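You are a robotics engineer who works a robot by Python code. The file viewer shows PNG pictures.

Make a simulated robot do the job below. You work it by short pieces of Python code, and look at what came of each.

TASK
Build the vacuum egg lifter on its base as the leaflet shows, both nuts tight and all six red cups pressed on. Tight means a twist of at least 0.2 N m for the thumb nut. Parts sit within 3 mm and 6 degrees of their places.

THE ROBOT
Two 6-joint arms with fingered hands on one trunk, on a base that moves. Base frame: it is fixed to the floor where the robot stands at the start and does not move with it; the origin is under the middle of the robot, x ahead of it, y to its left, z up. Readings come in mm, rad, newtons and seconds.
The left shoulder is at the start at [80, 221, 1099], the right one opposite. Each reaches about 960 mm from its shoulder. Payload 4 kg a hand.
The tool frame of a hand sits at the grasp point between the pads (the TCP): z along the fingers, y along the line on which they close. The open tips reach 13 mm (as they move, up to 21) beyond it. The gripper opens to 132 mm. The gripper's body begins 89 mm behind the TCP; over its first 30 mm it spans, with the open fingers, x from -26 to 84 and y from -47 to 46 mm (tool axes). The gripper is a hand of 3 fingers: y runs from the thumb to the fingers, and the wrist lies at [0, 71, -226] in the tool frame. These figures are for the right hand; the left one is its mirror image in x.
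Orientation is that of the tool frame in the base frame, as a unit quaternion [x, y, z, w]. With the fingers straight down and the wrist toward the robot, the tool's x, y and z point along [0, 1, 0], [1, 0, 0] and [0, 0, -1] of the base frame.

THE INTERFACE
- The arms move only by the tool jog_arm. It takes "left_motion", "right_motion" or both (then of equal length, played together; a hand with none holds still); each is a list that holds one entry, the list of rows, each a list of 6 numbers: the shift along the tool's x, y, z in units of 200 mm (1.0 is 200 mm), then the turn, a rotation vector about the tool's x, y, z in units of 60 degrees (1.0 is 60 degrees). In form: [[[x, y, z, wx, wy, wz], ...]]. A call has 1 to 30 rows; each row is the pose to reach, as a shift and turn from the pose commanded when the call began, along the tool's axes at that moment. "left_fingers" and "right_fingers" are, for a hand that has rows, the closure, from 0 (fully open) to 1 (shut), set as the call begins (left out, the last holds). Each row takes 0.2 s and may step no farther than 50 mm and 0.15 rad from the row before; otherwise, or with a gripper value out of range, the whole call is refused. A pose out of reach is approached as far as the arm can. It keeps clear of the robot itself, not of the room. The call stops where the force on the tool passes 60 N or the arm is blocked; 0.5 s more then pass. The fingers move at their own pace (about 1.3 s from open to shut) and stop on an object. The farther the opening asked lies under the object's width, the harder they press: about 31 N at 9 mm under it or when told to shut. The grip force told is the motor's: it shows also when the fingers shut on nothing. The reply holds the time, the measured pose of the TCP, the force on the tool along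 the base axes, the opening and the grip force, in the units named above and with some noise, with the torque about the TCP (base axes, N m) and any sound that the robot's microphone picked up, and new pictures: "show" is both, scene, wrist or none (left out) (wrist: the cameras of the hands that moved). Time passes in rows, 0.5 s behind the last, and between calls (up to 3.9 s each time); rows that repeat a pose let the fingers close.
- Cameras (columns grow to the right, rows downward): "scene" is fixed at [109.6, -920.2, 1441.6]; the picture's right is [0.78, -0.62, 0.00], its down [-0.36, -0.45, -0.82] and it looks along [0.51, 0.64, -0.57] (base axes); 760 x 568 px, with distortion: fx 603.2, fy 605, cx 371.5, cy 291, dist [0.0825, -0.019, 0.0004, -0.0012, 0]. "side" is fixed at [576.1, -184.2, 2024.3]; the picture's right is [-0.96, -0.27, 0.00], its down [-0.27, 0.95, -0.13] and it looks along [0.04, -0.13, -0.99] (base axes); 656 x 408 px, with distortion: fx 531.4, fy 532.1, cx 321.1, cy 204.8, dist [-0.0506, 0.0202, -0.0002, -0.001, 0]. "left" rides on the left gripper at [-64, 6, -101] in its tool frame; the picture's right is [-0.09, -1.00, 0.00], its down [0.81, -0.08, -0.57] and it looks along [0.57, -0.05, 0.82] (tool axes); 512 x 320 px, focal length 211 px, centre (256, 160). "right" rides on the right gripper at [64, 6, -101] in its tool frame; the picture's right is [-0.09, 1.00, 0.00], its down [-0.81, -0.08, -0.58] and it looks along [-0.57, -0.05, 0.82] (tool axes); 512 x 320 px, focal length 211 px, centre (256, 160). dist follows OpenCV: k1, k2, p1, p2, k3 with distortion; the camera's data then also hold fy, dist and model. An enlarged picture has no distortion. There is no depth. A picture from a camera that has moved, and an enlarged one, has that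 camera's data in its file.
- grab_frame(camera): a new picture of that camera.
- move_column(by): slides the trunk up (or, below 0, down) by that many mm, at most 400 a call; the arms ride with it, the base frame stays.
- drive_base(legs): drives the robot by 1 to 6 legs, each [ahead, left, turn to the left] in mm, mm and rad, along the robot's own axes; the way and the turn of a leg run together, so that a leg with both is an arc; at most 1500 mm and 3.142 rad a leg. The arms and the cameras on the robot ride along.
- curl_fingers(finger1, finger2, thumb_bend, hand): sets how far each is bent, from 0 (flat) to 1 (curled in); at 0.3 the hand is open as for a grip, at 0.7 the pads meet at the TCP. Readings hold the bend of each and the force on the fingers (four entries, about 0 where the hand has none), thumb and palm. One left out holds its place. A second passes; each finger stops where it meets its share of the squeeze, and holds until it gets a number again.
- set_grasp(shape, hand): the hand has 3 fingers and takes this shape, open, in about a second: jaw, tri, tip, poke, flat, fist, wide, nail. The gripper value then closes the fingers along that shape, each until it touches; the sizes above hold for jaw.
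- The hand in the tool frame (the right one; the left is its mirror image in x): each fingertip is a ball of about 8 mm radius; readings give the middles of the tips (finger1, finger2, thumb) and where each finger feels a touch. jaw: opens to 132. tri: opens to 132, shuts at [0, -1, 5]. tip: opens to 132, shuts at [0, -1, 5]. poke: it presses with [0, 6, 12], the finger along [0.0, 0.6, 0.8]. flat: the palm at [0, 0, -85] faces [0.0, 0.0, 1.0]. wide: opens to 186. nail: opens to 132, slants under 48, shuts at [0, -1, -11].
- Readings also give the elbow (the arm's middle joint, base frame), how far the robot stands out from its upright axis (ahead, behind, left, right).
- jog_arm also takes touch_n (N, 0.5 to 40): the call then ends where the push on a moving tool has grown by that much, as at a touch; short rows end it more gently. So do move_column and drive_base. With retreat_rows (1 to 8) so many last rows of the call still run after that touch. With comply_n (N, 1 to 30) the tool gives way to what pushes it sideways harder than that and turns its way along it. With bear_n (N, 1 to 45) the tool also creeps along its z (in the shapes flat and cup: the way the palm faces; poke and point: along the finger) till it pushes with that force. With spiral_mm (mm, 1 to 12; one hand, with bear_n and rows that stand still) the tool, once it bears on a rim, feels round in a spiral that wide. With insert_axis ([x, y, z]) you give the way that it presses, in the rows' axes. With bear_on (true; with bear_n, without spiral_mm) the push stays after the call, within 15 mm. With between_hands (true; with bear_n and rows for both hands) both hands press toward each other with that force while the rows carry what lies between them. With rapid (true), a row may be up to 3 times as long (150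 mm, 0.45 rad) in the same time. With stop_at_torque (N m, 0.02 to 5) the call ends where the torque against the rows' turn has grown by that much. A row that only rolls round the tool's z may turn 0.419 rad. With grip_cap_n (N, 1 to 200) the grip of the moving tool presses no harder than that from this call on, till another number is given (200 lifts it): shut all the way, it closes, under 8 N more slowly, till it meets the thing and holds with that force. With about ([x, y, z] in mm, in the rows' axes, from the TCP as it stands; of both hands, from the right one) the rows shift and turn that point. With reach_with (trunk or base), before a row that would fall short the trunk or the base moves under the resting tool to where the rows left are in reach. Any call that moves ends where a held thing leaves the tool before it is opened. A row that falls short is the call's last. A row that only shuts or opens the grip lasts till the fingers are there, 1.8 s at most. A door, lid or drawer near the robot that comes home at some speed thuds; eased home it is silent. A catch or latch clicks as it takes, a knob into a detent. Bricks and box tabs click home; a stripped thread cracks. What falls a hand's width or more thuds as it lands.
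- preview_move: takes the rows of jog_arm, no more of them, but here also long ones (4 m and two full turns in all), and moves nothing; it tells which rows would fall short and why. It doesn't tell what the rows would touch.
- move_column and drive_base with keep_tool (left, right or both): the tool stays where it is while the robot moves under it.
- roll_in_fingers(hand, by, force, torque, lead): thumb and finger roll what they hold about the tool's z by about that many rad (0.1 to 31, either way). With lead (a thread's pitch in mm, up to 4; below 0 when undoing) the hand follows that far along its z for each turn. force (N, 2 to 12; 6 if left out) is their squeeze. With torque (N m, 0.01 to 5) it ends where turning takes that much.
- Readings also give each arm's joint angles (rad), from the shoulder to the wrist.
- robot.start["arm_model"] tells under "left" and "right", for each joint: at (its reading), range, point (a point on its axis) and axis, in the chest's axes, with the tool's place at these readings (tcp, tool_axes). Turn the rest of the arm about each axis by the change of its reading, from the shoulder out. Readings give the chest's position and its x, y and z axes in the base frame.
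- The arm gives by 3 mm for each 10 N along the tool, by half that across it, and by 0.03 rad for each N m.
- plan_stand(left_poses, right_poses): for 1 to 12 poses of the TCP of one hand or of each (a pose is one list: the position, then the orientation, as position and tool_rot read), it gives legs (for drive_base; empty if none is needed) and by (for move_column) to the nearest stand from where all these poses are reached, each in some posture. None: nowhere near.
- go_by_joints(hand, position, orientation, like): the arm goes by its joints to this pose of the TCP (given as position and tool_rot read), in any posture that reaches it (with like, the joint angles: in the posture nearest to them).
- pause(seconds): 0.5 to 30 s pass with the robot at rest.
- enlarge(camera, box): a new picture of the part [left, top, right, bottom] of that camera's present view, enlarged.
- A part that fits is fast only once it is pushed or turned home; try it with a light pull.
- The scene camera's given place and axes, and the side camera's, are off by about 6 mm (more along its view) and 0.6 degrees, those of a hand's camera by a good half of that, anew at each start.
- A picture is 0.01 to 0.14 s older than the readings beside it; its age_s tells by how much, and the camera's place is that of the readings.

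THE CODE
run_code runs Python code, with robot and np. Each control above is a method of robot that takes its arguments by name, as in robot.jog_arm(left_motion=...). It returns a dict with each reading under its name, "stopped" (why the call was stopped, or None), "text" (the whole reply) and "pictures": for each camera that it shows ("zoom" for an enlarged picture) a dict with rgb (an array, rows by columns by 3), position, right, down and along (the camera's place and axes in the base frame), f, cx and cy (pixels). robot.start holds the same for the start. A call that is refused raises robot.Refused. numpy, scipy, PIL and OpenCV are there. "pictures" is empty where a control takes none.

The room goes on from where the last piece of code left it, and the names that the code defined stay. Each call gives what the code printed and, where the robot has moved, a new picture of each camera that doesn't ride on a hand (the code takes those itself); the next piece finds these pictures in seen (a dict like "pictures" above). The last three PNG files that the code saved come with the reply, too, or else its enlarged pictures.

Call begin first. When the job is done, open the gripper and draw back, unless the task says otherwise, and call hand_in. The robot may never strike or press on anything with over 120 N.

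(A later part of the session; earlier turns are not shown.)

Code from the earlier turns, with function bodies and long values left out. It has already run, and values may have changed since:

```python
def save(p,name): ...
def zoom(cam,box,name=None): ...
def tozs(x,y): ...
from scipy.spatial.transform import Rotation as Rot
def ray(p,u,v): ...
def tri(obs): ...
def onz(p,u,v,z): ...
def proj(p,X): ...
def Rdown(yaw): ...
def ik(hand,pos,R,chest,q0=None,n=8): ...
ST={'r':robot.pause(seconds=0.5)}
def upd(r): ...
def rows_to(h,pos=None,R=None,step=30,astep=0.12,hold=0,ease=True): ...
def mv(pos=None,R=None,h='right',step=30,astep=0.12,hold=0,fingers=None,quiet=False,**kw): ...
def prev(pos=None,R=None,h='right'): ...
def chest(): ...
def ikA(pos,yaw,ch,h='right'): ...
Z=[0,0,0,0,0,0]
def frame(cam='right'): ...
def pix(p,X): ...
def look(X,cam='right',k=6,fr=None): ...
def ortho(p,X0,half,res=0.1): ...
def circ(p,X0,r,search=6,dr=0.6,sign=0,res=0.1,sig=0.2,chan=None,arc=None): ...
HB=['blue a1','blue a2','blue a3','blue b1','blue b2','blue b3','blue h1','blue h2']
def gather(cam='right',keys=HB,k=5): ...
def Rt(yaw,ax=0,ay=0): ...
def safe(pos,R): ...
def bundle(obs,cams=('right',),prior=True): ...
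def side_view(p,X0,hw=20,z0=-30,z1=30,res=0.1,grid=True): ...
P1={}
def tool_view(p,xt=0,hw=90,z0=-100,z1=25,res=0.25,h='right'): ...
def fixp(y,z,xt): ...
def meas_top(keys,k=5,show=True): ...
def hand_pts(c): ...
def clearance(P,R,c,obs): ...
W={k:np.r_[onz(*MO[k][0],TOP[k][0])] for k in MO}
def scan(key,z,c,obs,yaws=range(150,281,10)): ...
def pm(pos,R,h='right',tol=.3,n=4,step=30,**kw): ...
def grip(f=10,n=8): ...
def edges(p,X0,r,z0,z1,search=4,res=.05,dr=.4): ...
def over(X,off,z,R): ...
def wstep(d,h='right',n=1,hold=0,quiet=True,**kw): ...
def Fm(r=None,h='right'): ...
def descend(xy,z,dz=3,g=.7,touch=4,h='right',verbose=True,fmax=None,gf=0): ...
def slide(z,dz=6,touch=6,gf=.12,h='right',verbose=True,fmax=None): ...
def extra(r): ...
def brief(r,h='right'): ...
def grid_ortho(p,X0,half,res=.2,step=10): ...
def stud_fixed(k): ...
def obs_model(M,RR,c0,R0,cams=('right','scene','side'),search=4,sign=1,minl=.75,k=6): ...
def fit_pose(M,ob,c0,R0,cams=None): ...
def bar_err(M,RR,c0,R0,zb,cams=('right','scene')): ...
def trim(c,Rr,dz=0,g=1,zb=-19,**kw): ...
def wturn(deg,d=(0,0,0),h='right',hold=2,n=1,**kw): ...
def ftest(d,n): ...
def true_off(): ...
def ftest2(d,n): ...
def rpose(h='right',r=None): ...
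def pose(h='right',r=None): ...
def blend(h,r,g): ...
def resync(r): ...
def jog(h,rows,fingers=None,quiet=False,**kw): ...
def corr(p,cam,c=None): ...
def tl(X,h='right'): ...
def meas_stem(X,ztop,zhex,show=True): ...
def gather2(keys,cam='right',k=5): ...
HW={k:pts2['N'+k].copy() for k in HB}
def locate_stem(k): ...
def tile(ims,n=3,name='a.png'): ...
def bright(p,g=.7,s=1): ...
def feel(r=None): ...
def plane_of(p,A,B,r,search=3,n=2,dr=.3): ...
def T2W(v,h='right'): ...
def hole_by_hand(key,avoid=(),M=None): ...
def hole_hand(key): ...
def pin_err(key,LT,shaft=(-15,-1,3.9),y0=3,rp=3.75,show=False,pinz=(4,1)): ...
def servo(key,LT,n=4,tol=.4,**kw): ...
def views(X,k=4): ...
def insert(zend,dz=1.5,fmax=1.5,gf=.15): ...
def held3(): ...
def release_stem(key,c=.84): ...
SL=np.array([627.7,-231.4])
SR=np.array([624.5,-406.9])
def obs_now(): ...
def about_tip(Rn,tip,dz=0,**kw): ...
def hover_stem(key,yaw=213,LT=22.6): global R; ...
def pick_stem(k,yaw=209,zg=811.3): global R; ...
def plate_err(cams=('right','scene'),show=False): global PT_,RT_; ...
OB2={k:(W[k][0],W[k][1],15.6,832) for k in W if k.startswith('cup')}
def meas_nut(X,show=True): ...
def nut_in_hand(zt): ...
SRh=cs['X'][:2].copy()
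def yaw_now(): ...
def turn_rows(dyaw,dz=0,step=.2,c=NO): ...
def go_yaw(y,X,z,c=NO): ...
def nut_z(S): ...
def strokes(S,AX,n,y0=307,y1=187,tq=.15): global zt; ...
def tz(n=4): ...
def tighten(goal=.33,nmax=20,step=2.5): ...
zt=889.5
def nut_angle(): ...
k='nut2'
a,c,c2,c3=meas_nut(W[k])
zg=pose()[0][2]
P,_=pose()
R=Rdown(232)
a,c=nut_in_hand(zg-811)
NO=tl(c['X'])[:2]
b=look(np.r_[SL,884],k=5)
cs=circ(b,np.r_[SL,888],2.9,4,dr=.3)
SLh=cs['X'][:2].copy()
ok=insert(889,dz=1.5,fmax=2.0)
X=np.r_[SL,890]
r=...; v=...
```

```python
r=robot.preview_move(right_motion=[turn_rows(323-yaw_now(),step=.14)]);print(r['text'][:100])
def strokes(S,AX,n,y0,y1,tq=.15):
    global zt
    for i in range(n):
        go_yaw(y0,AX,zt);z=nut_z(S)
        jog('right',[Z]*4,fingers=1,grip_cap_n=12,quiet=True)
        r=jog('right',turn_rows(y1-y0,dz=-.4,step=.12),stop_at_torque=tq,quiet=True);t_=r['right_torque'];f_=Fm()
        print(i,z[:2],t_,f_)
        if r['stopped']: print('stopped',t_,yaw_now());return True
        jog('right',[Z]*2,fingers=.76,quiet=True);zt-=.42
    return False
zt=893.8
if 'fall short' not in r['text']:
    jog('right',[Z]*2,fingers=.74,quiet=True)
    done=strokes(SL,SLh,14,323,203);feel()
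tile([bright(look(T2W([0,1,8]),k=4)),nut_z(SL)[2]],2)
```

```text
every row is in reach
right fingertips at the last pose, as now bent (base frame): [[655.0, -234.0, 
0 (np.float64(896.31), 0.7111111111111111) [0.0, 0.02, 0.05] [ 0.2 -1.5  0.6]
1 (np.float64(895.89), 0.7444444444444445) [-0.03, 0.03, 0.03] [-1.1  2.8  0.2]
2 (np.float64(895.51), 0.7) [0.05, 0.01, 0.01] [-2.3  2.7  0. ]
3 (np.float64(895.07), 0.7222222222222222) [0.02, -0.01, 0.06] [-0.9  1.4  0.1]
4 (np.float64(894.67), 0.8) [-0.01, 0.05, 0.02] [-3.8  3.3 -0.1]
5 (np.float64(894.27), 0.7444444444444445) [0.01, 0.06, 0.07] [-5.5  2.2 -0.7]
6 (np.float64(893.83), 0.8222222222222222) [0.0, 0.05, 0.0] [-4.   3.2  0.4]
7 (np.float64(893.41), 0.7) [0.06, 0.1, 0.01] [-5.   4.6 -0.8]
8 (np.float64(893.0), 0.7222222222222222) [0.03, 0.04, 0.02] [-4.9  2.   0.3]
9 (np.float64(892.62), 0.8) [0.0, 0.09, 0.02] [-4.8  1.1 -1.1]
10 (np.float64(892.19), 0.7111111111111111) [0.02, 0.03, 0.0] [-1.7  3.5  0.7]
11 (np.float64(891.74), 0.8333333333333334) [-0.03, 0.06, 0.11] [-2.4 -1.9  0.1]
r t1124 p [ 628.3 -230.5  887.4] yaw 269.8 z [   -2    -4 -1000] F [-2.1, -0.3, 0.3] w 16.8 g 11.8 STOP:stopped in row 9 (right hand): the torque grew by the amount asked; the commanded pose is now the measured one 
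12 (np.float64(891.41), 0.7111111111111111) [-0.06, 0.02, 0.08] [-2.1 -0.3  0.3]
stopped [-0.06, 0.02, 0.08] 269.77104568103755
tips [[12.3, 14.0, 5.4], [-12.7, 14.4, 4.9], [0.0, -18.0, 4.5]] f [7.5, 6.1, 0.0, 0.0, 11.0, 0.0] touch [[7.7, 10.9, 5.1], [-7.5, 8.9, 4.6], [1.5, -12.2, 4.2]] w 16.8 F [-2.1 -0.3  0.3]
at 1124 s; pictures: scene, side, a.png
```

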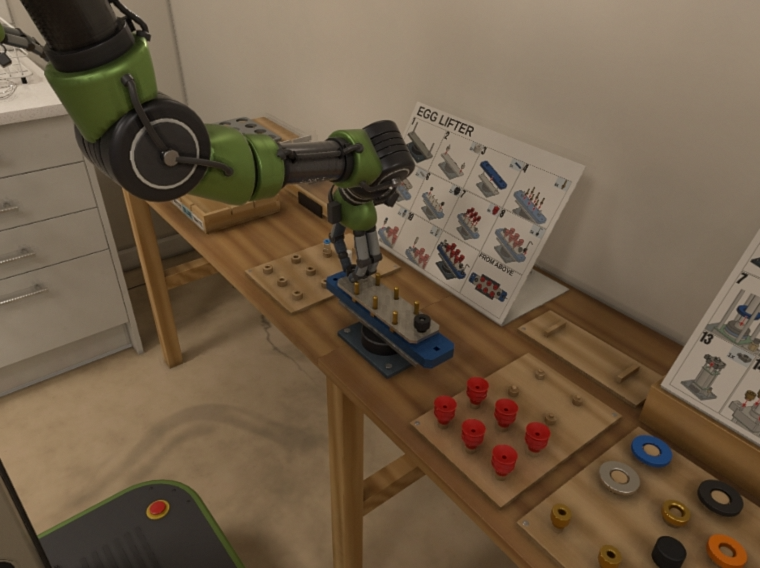

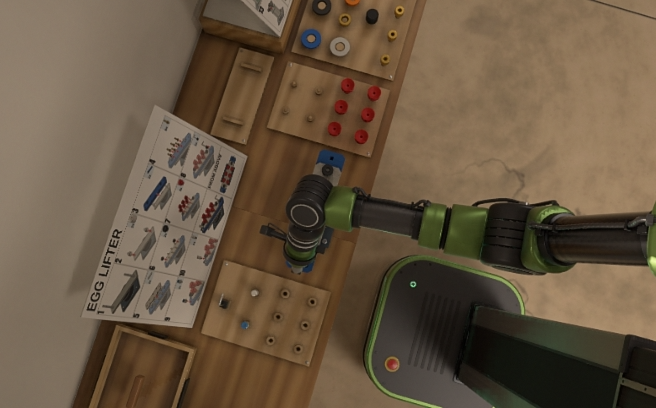

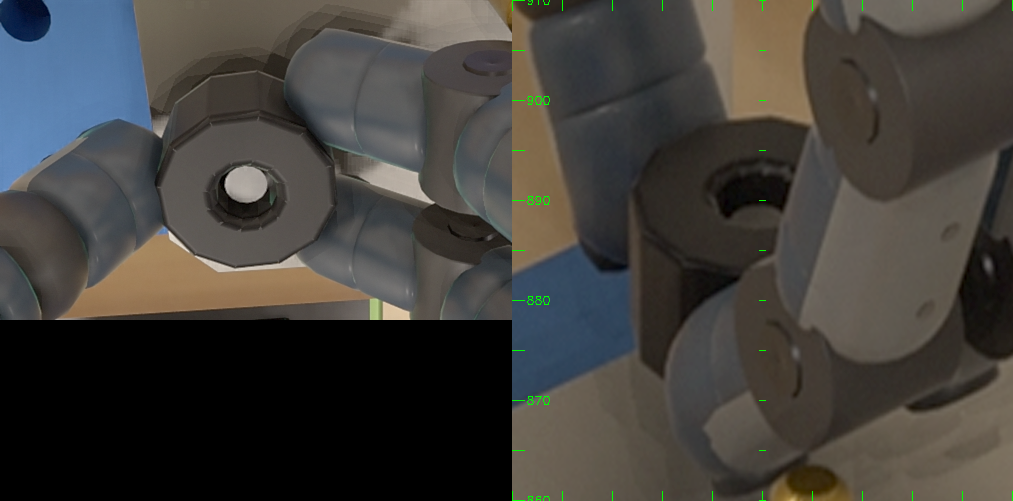

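```python
jog('right',[Z]*2,fingers=.76,quiet=True);zt=889.3
go_yaw(275,SLh,zt);print('zero',tz())
log=tighten(.27,22)
jog('right',[Z]*2,fingers=.76,quiet=True)
go_yaw(275,SLh,zt);n0=nut_angle()
log=tighten(.335,20)
jog('right',[Z]*2,fingers=.76,quiet=True)
go_yaw(275,SLh,zt);n1=nut_angle();print(n0[:2],n1[:2])
tile([n0[2],n1[2]],2)
```

```text
zero -0.01
tips [[12.2, 12.7, 5.3], [-11.3, 12.1, 5.7], [0.2, -17.3, 2.6]] f [15.3, 14.3, 0.1, 0.0, 27.9, 0.0] touch [[8.0, 9.7, 5.3], [-7.6, 7.2, 5.3], [1.1, -12.2, 3.0]] w 16.8 F [0.14 0.07 0.05]
torques [np.float64(0.19), np.float64(0.2), np.float64(0.19), np.float64(0.2), np.float64(0.2), np.float64(0.21), np.float64(0.24), np.float64(0.24), np.float64(0.22), np.float64(0.24), np.float64(0.27)] yaw 247.7982735383194 F [-1.38 -2.76  0.05]
tips [[12.3, 14.6, 4.0], [-11.7, 15.5, 4.8], [0.3, -17.2, 3.0]] f [12.7, 15.2, 0.1, 0.0, 27.4, 0.0] touch [[9.0, 9.4, 5.1], [-8.7, 11.9, 4.6], [-2.6, -11.3, 2.9]] w 18.8 F [ 0.35 -0.05  0.27]
torques [np.float64(-0.04), np.float64(0.05), np.float64(0.1), np.float64(0.12), np.float64(0.18), np.float64(0.22), np.float64(0.28), np.float64(0.28), np.float64(0.28), np.float64(0.28), np.float64(0.28), np.float64(0.28), np.float64(0.32), np.float64(0.32), np.float64(0.33), np.float64(0.34)] yaw 235.27622601025206 F [ 5.34 -3.03 -0.99]
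(np.float64(24.8), np.float64(13.9)) (np.float64(5.4), np.float64(27.7))
at 1198 s; pictures: scene, side, a.png
```

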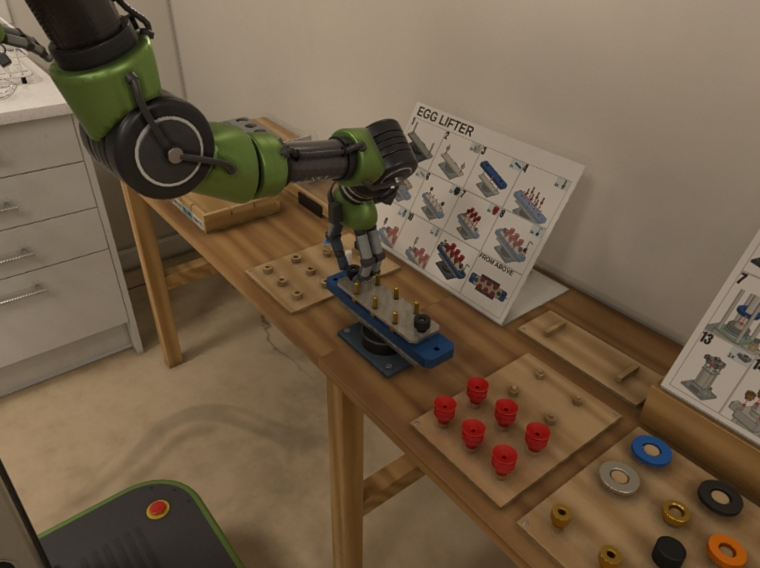

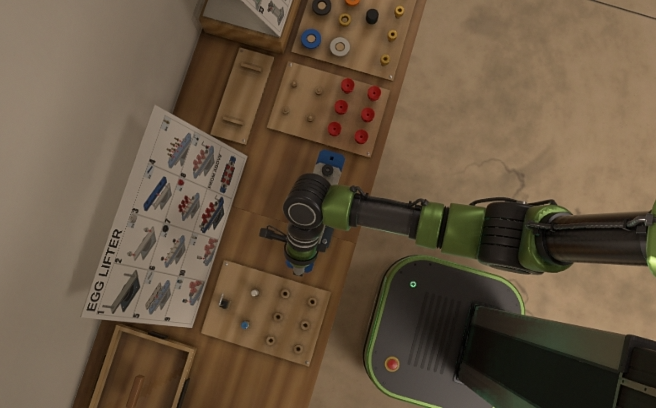

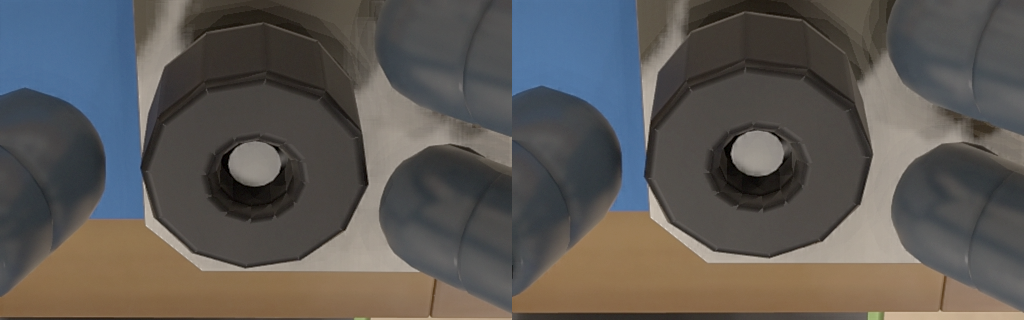

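```python
P,_=pose();mv([P[0],P[1],930],step=15,quiet=True)
R=Rdown(250);mv(over(SRh,(-.3,1.1),930,R),R,quiet=True);mv(over(SRh,(-.3,1.1),889.5,R),R,step=10,quiet=True,hold=1)
n0=nut_angle();log=tighten(.26,10,step=2)
jog('right',[Z]*2,fingers=.76,quiet=True);go_yaw(250,SRh,889.5);n1=nut_angle();print(n0[:2],n1[:2])
P,_=pose();mv([P[0],P[1],950],step=15,quiet=True)
mv([640,-300,980],Rdown(230),quiet=True)
r=resync(robot.move_column(by=-130,keep_tool='right'));print(r['chest position'])
X=np.r_[P1['cup6'][:2],815];X2=np.r_[P1['cup2'][:2],815]
lf=zoom('scene',[440,240,480,270])
tile([side_view(look(X,'scene'),X,22,-40,40),side_view(look(X2,'scene'),X2,22,-40,40),bright(zoom('scene',[470,190,530,235]))],3)
```

```text
tips [[12.1, 16.0, 6.8], [-11.8, 12.6, 4.9], [0.1, -17.7, 2.7]] f [12.8, 8.4, 0.1, 0.1, 21.8, 0.0] touch [[8.8, 10.8, 6.4], [-6.4, 9.3, 5.4], [0.0, -11.5, 3.6]] w 16.4 F [0.05 0.41 0.21]
torques [np.float64(-0.0), np.float64(-0.01), np.float64(0.07), np.float64(0.12), np.float64(0.14), np.float64(0.18), np.float64(0.24), np.float64(0.27)] yaw 234.25249176485443 F [ 2.56  1.86 -1.33]
(np.float64(15.7), np.float64(26.9)) (np.float64(3.2), np.float64(24.5))
[126.7, -102.3, 1450.5]
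at 1229 s; pictures: scene, side, a.png
```

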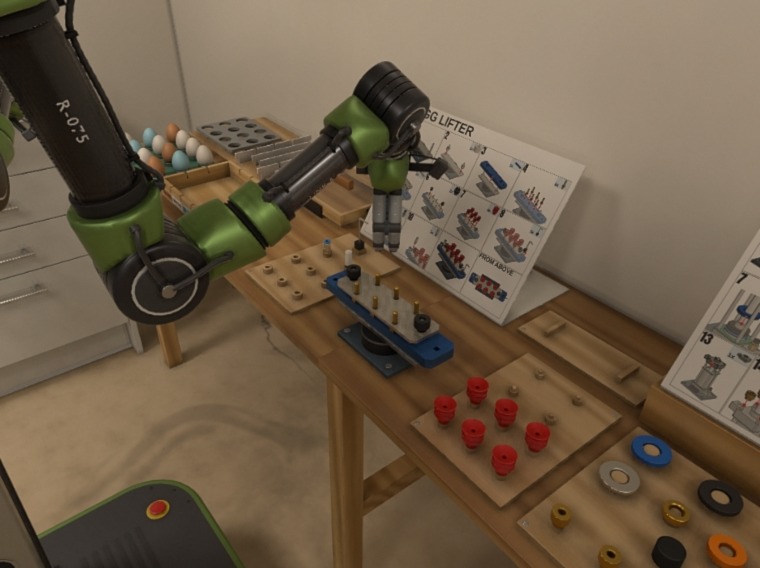

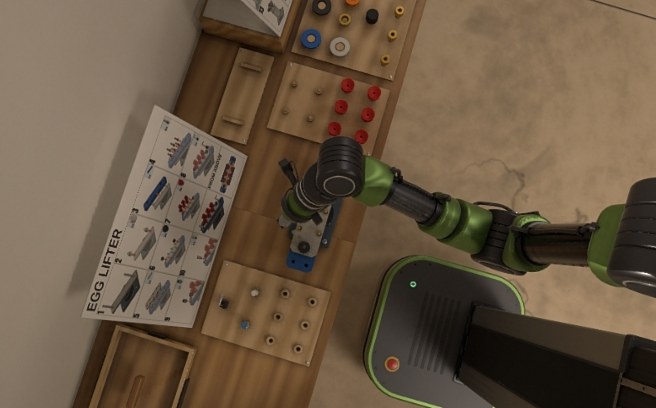

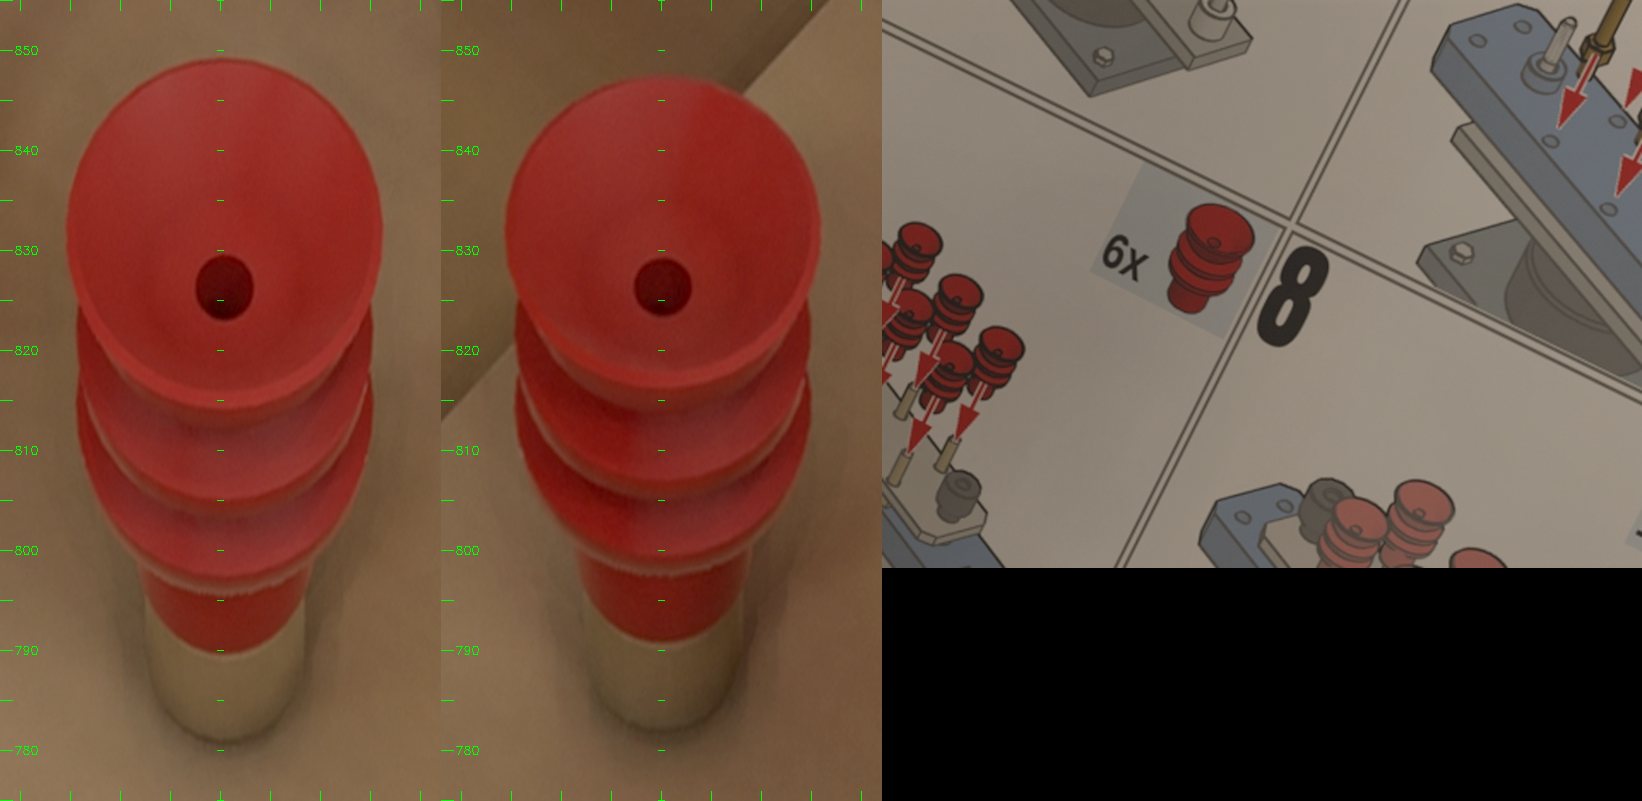

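```python
OB2={k:(W[k][0],W[k][1],15.7,832) for k in W if k.startswith('cup')}
PLAN=[('cup6','blue b1'),('cup4','blue b2'),('cup2','blue b3'),('cup5','blue a1'),('cup3','blue a2'),('cup1','blue a3')]
o2=dict(OB2);oa={'nutL':(*SL,12.7,891.5),'nutR':(*SR,12.7,891.5)}
for k in HB[:6]: oa[k]=(*HW[k][:2],3.8,891)
for ck,hk in PLAN:
    o2.pop(ck);oa.pop(hk)
    print(ck,[(y,clearance(np.r_[W[ck][:2],831],Rdown(y),.68,o2 or {'x':(0,0,1,0)})[0]) for y in(205,220,235)],ikA(np.r_[W[ck][:2],831],220,chest()) is not None,
      hk,[(y,clearance(np.r_[HW[hk][:2],913],Rdown(y),.72,oa)[0]) for y in(210,220,228,235)],ikA(np.r_[HW[hk][:2],960],228,chest()) is not None)
    oa[hk]=(*HW[hk][:2],15.7,914)
upd(robot.set_grasp(shape='jaw',hand='right'))
def meas_cup(X,zr):
    a=look(np.r_[X[:2],zr-5],k=3.5)
    c=circ(a,np.r_[X[:2],zr],15.7,3,dr=.4);c2=circ(a,np.r_[X[:2],zr-5.7],2.9,3,dr=.3,sign=1)
    print('  rim',c['X'],tl(c['X']),round(c['r'],2),round(c['inl'],2),'hole',c2['X'],round(c2['r'],2),round(c2['inl'],2))
    return a,c,c2
R=Rdown(220);k='cup6'
mv([600,-500,950],R,fingers=.66,quiet=True)
mv(over(W[k],(0,1),900,R),R,quiet=True);mv(over(W[k],(0,1),855,R),R,step=12,hold=1)
a,c,c2=meas_cup(W[k],832);tile([bright(a),c['vis'],c2['vis']],3)
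```

```text
cup6 [(205, np.float64(12.6)), (220, np.float64(16.9)), (235, np.float64(8.7))] True blue b1 [(210, np.float64(13.0)), (220, np.float64(14.6)), (228, np.float64(16.6)), (235, np.float64(17.3))] True
cup4 [(205, np.float64(12.9)), (220, np.float64(16.8)), (235, np.float64(8.5))] True blue b2 [(210, np.float64(13.1)), (220, np.float64(13.3)), (228, np.float64(9.1)), (235, np.float64(5.6))] True
cup2 [(205, np.float64(13.1)), (220, np.float64(20.9)), (235, np.float64(29.5))] True blue b3 [(210, np.float64(8.8)), (220, np.float64(8.9)), (228, np.float64(9.1)), (235, np.float64(5.6))] True
cup5 [(205, np.float64(25.2)), (220, np.float64(16.8)), (235, np.float64(8.7))] True blue a1 [(210, np.float64(-0.6)), (220, np.float64(4.5)), (228, np.float64(8.7)), (235, np.float64(9.6))] True
cup3 [(205, np.float64(25.0)), (220, np.float64(16.7)), (235, np.float64(8.5))] True blue a2 [(210, np.float64(-0.5)), (220, np.float64(4.5)), (228, np.float64(8.7)), (235, np.float64(5.6))] True
cup1 [(205, np.float64(1139.7)), (220, np.float64(1144.0)), (235, np.float64(1149.1))] True blue a3 [(210, np.float64(-0.6)), (220, np.float64(4.5)), (228, np.float64(8.7)), (235, np.float64(5.6))] True
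r t1236 p [ 571.39 -624.24  854.77] yaw 220.1 z [    0     0 -1000] F [0.9, 0.8, -0.7] w 43.4 g 0.2  
  rim [ 571.12 -626.    832.  ] [ 1.18  1.34 22.77] 15.88 0.94 hole [ 571.14 -626.07  826.3 ] 2.92 1.0
at 1235 s; pictures: scene, side, a.png
```

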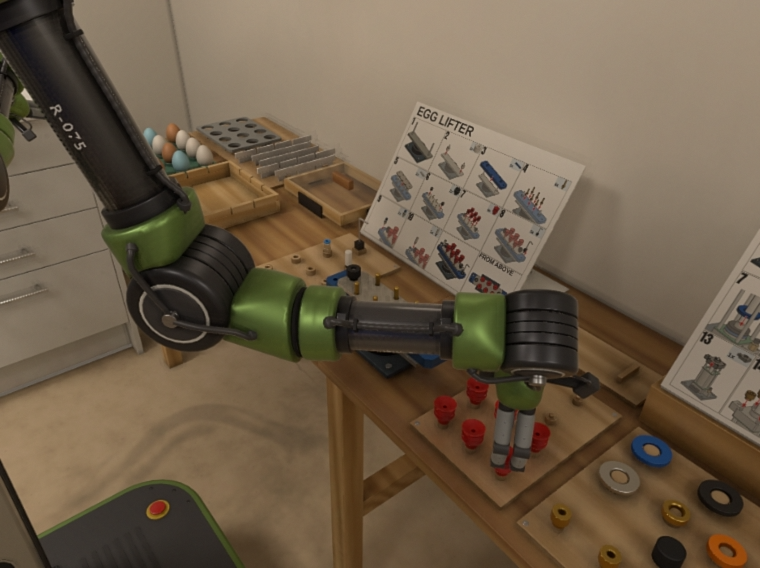

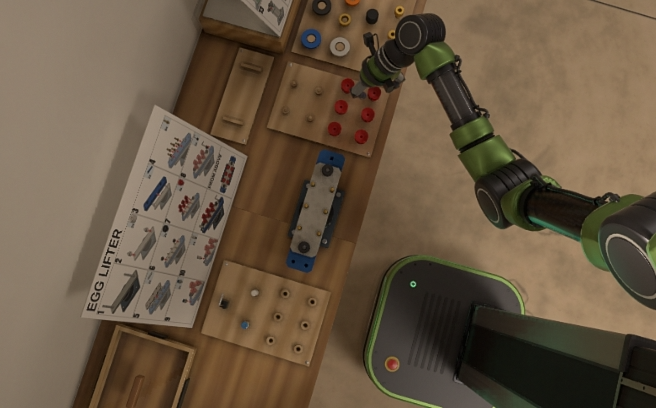

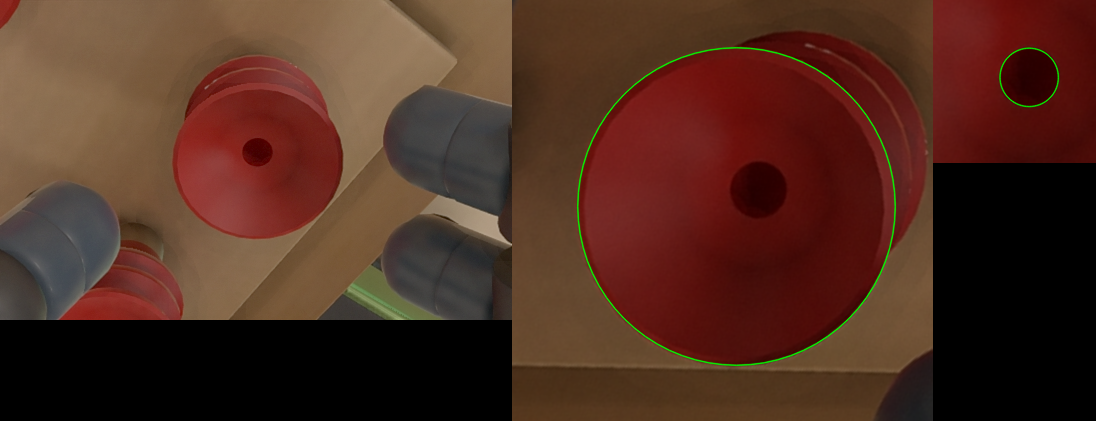

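```python
def cup_in_hand(zr):
    a=look(T2W([0,1,zr+5]),k=3.5)
    c=circ(a,T2W([0,1,zr]),15.85,3,dr=.5);c2=circ(a,T2W([0,1,zr+5.7]),2.92,3,dr=.3,sign=1)
    r_,h_=tl(c['X']),tl(c2['X']);print('  in hand: rim',r_,round(c['r'],2),round(c['inl'],2),'hole',h_,round(c2['r'],2),round(c2['inl'],2),'slope',((h_-r_)/5.7)[:2].round(3).tolist())
    return a,r_,h_,c
mv(over(c['X'],(0,1),829.5,R),R,step=7,hold=1,touch_n=4)
zg=pose()[0][2]
r=grip(12,6);a0=cup_in_hand(zg-832)
wstep([0,0,6],n=3,hold=2);feel()
wstep([0,0,20],n=4,hold=2);feel();a1=cup_in_hand(zg-832)
X=T2W([0,1,15])
tile([bright(a0[0]),bright(a1[0]),side_view(look(X,'scene'),X,25,-45,25)],3)
```

```text
r t1238 p [ 571.95 -625.43  829.3 ] yaw 220.0 z [    0     0 -1000] F [0.1, -0.5, 0.7] w 43.4 g 0.1  
r t1240 p [ 571.95 -625.43  829.3 ] yaw 220.0 z [    0     0 -1000] F [0.0, -0.09, 0.11] w 22.6 g 8.6  
[[12.2, 19.7, 5.7], [-12.7, 19.8, 4.8], [0.6, -18.7, 3.2]] [3.6, 4.3, 0.0, 0.1, 7.9, 0.0] [('right_touch', [[7.4, 14.1, 5.0], [-8.9, 15.5, 5.2], [-1.4, -12.7, 4.0]])]
  in hand: rim [-0.48  1.77 -2.7 ] 15.88 0.78 hole [-0.34  1.65  3.  ] 2.9 1.0 slope [0.024, -0.021]
tips [[12.2, 19.7, 5.7], [-12.7, 19.8, 4.8], [0.6, -18.7, 3.2]] f [3.6, 4.3, 0.0, 0.0, 7.8, 0.0] touch [[8.3, 14.0, 4.9], [-9.1, 14.9, 5.0], [-0.7, -13.0, 3.5]] w 22.6 F [ 0.17  0.19 -0.47]
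tips [[12.2, 19.7, 5.7], [-12.7, 19.8, 4.8], [0.6, -18.7, 3.2]] f [3.7, 4.3, 0.0, 0.1, 7.9, 0.1] touch [[7.9, 13.5, 4.9], [-8.3, 15.1, 4.7], [-1.0, -12.5, 3.2]] w 22.6 F [0.58 0.49 0.21]
  in hand: rim [-0.48  1.79 -2.7 ] 15.89 0.74 hole [-0.34  1.64  3.  ] 2.91 1.0 slope [0.024, -0.026]
at 1243 s; pictures: scene, side, a.png
```

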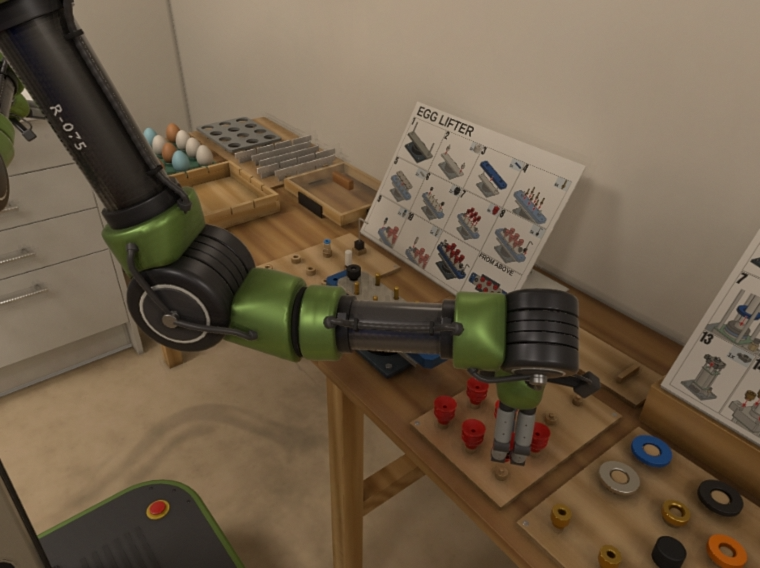

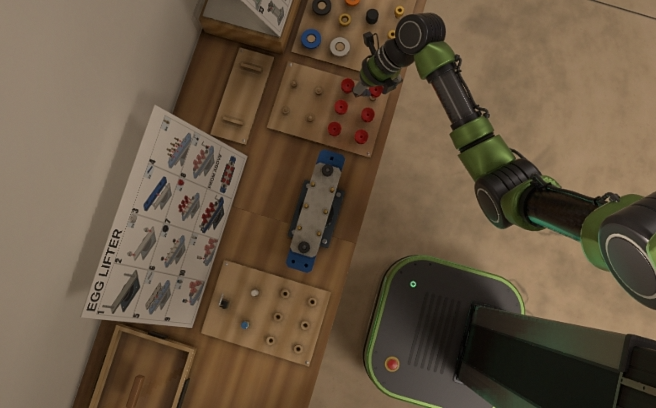

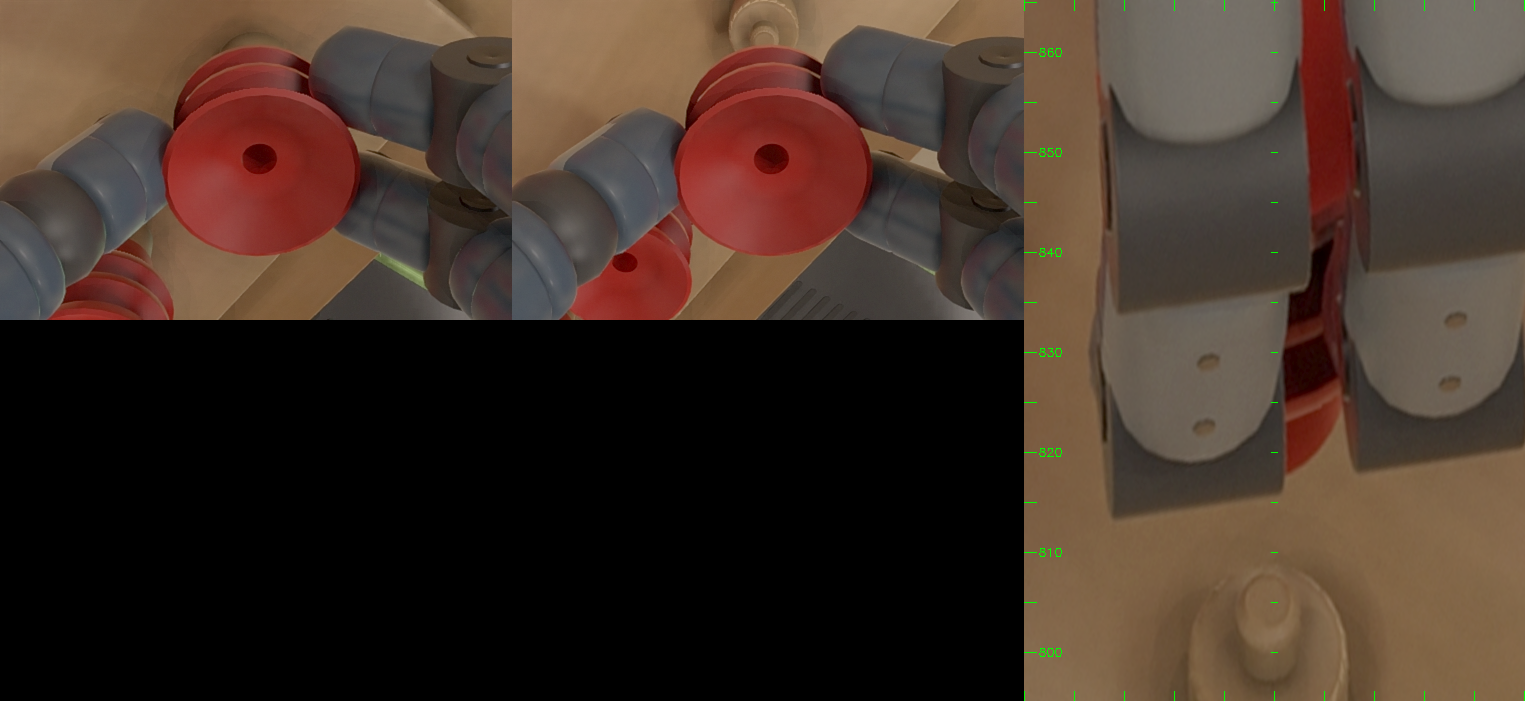

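```python
LC=33.0
def cup_hover(hk,zr,yaw=228,dz=2.5):
    global R,TIP
    a,r_,h_,c=cup_in_hand(zr);sl=np.clip((h_-r_)[:2]/5.7,-.08,.08)*.8
    TIP=np.r_[r_[:2]+sl*LC,zr+LC]
    ax=np.r_[sl,1];ax/=np.linalg.norm(ax);rv=np.cross(ax,[0,0,1]);R=Rdown(yaw)@Rot.from_rotvec(rv).as_matrix()
    P,_=pose();mv([P[0],P[1],965],quiet=True)
    H=np.r_[HW[hk][:2],891]
    mv(np.r_[H[:2],932]-R@(TIP+[26,0,0]),R,quiet=True)
    mv(np.r_[H[:2],925]-R@(TIP+[26,0,0]),R,hold=1,quiet=True)
    b=look(H-[0,0,8],k=6);e=edges(b,H,3.8,872,886,dr=.3);c=circ(b,H,2.55,3,dr=.3)
    X=c['X'][:2] if c['inl']>.5 and np.linalg.norm(c['X'][:2]-H[:2])<2.5 else H[:2].copy()
    X=X+e['rt'][:2]*((e['X'][:2]-X)@e['rt'][:2]);print('  stem by hand',X-H[:2],'r',round(e['r'],2),round(c['r'],2),round(c['inl'],2))
    mv(np.r_[X,925]-R@TIP,R,quiet=True);mv(np.r_[X,891+dz]-R@TIP,R,step=10,hold=1,quiet=True)
    return X,[bright(b),e['vis'],c['vis']]
def cup_scene(hk):
    H=np.r_[HW[hk][:2],891];sc=look(H,'scene')
    e1=plane_of(sc,H-[0,0,17],H-[0,0,7],3.8,n=1)
    T=T2W(TIP);e2=plane_of(sc,T+[0,0,3.5],T+[0,0,.3],8.2,n=1,dr=.4)
    d=e1['n']@(e2['B']-e1['B']);print('  scene lateral neck-stem %.2f'%d,e1['n'],'r',round(e1['r'],2),round(e2['r'],2))
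    return d,e1['n'],[side_view(sc,H,22,-25,25),e1['vis'],e2['vis']]
zr=zg-832;hk='blue b1'
X,v=cup_hover(hk,zr)
d,n_,v2=cup_scene(hk)
tile(v+v2,3)
```

```text
in hand: rim [-0.48  1.79 -2.7 ] 15.89 0.76 hole [-0.34  1.64  3.  ] 2.91 1.0 slope [0.024, -0.027]
  stem by hand [-0.02 -0.25] r 3.95 2.28 0.59
  scene lateral neck-stem 0.62 [-0.77  0.64  0.  ] r 3.6 8.54
at 1250 s; pictures: scene, side, a.png
```

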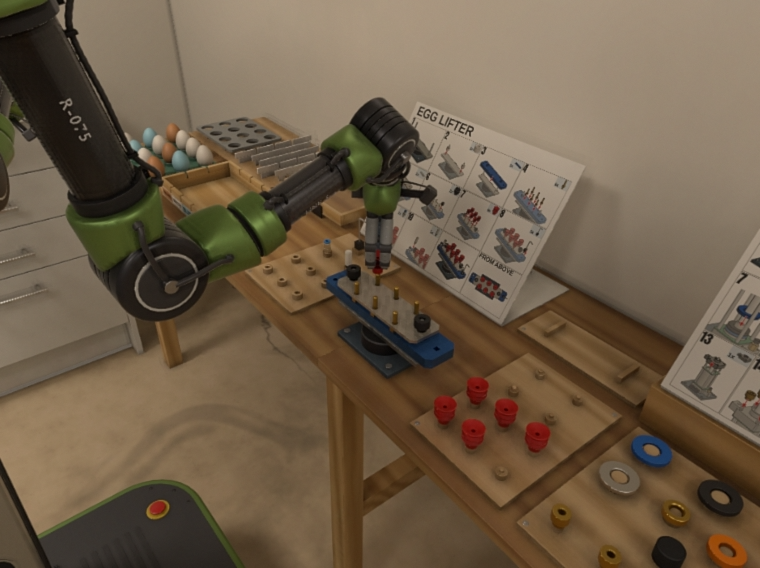

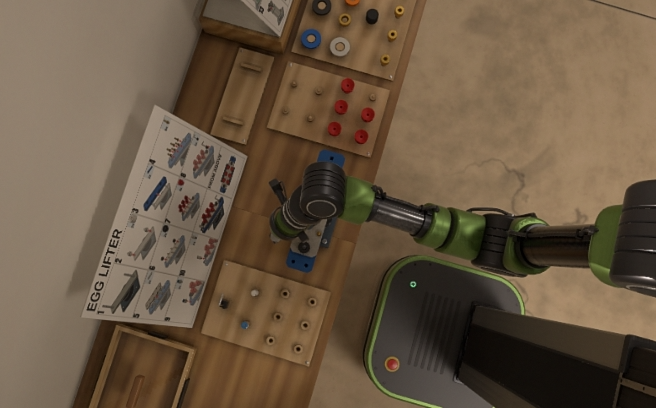

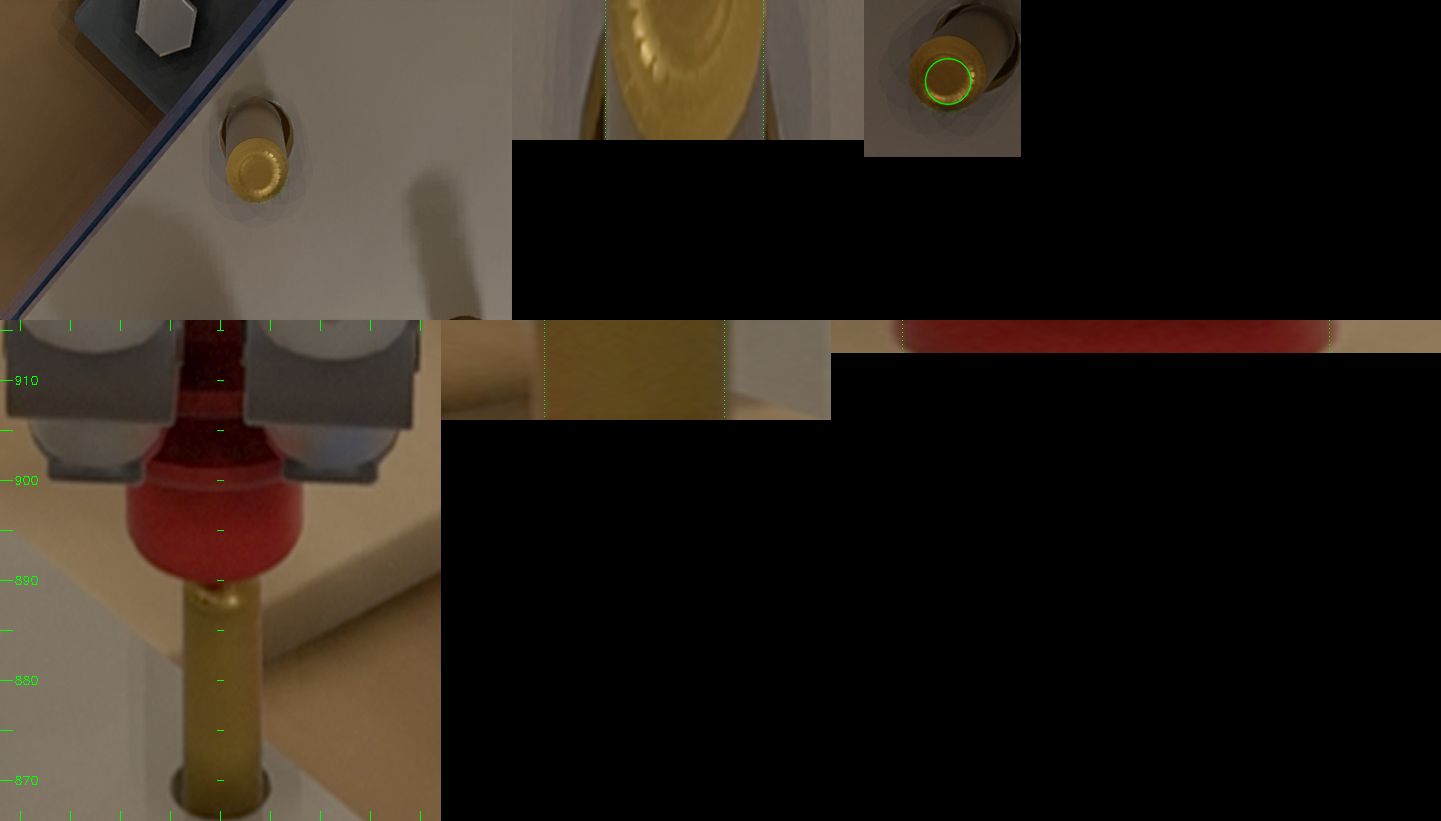

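```python
wstep(-.7*n_*[1,1,0],hold=1)
def press(zend,dz=1.2,fmax=8,gf=.1,nmax=25):
    log=[]
    for i in range(nmax):
        P,_=pose()
        if P[2]<zend+.3: break
        f=Fm();f=f[:2] if np.linalg.norm(f[:2])>1 and 'right_mean force' in ST['r'] else np.zeros(2)
        r=wstep([*np.clip(gf*f,-.4,.4),-min(dz,P[2]-zend)],hold=3)
        print('  z %.1f read %.1f'%(pose()[0][2],rpose()[0][2]),Fm(),r['right_width'],extra(r))
        if r['stopped'] or Fm()[2]>fmax: return False
    return True
ok=press(908,fmax=8);print(ok);feel()
a=cup_in_hand(zr);H=np.r_[HW[hk][:2],891]
tile([bright(a[0]),side_view(look(H,'scene'),H,22,-25,25)],2)
```

```text
z 922.4 read 921.4 [ 0.14  0.13 -0.01] 22.8 
  z 921.3 read 921.6 [ 0.22  0.04 -0.25] 22.8 
  z 920.2 read 920.7 [-0.13 -0.07 -0.2 ] 22.8 
  z 919.1 read 919.4 [0.11 0.05 0.26] 22.8 
  z 918.1 read 918.9 [ 0.13 -0.03  0.62] 22.8 
  z 916.8 read 916.4 [0.43 0.19 0.29] 22.8 
  z 915.6 read 915.6 [0.77 0.49 0.28] 22.8 
  z 914.2 read 913.3 [0.83 0.56 0.62] 22.8 
  z 912.6 read 911.3 [ 0.28 -0.05  0.13] 22.8 
  z 911.4 read 911.0 [ 0.03 -0.26 -0.19] 22.8 
  z 910.3 read 910.9 [0.7  0.72 0.42] 22.8 
  z 909.0 read 908.4 [0.08 0.64 0.44] 22.8 
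  z 908.1 read 908.3 [0.89 0.6  1.9 ] 22.8 heard: snap
True
tips [[11.5, 18.1, 4.5], [-12.5, 19.1, 4.8], [-0.7, -18.9, 3.3]] f [5.4, 6.7, 0.1, 0.0, 11.9, 0.0] touch [[7.5, 13.9, 4.8], [-9.4, 13.7, 4.2], [-1.1, -12.8, 4.4]] w 22.8 F [0.89 0.6  1.9 ]
  in hand: rim [-0.95  1.28 -2.68] 16.12 0.81 hole [-0.73  1.21  3.02] 2.91 1.0 slope [0.038, -0.011]
at 1263 s; pictures: scene, side, a.png
```

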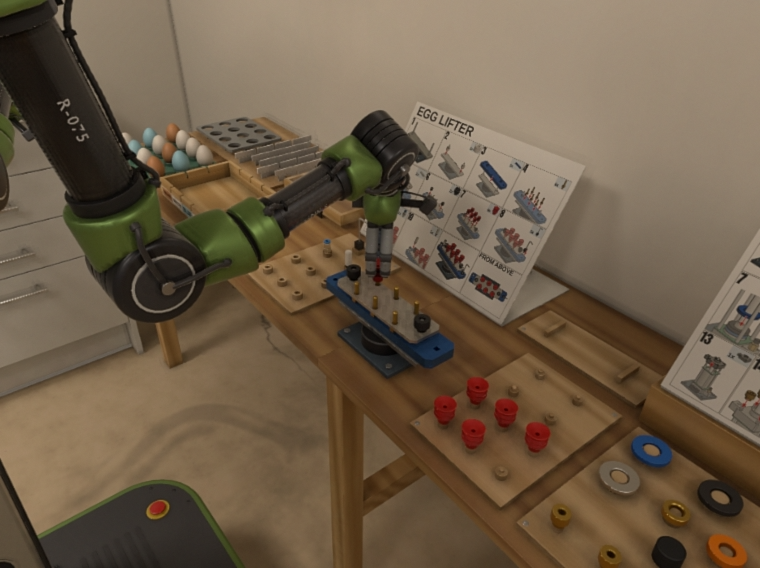

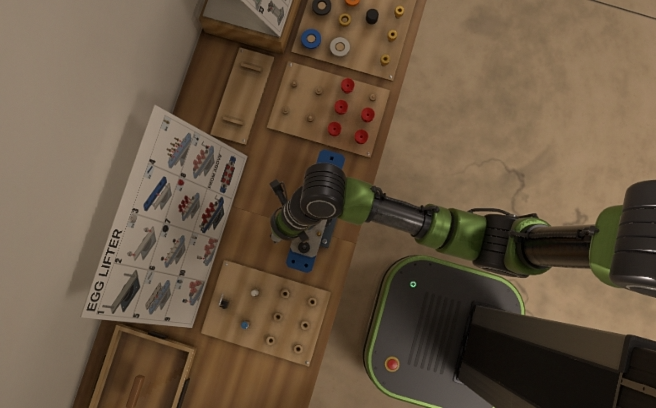

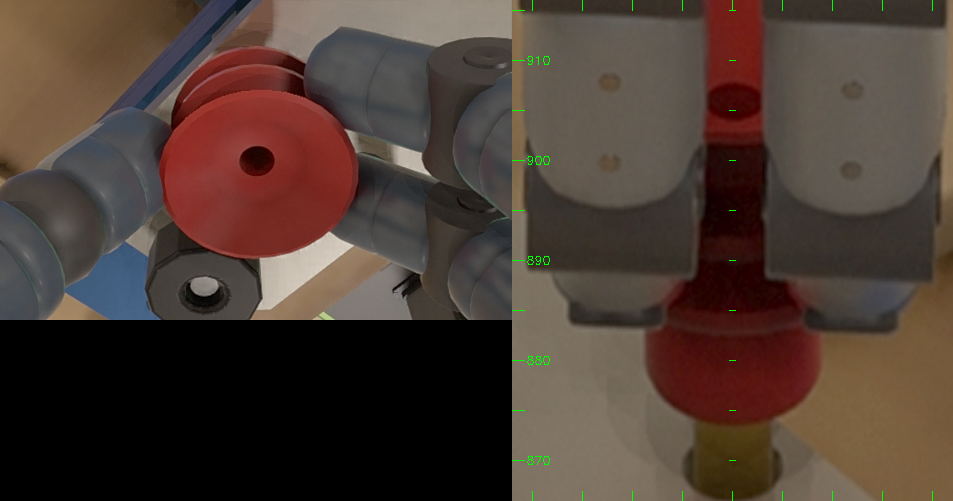

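```python
ok=press(903,dz=.8,fmax=7)
def cup_z(hk):
    S=HW[hk][:2];X=np.r_[S,906];sc=look(X,'scene');c=circ(sc,X,2.9,6,dr=.3,sign=1)
    o,d=ray(sc,*c['uv']);t=((np.array(S)-o[:2])@d[:2])/(d[:2]@d[:2]);Y=o+d*t
    return round(Y[2],2),round(c['inl'],2)
print('hole z',cup_z(hk))
for i in range(8):
    r=wstep([0,0,.8],hold=3);print('  z %.1f'%pose()[0][2],Fm(),extra(r),cup_z(hk))
    if Fm()[2]<-2: break
tile([bright(cup_in_hand(zr)[0]),side_view(look(H,'scene'),H,22,-25,25)],2)
```

```text
z 907.3 read 907.7 [ 0.14 -0.4   4.22] 22.3 
  z 906.8 read 907.7 [ 0.4  -0.07  4.41] 22.3 
  z 906.3 read 907.5 [ 0.89 -0.28  6.4 ] 22.3 
  z 905.8 read 907.3 [ 0.36 -0.46  8.24] 22.8 
hole z (np.float64(906.12), 0.93)
  z 906.8 [-0.34  0.17  6.95]  (np.float64(906.1), 0.97)
  z 907.6 [ 0.14 -0.27  5.15]  (np.float64(906.09), 0.96)
  z 908.2 [0.39 0.42 4.77]  (np.float64(906.08), 0.97)
  z 908.8 [-0.04 -0.63  3.23]  (np.float64(906.33), 0.99)
  z 909.3 [ 0.25  0.02 -0.25]  (np.float64(906.3), 0.97)
  z 909.9 [ 0.27  0.63 -2.49]  (np.float64(906.24), 0.96)
  in hand: rim [-0.76  1.22 -2.68] 16.06 0.84 hole [-0.55  1.16  3.02] 2.9 1.0 slope [0.035, -0.011]
at 1272 s; pictures: scene, side, a.png
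```

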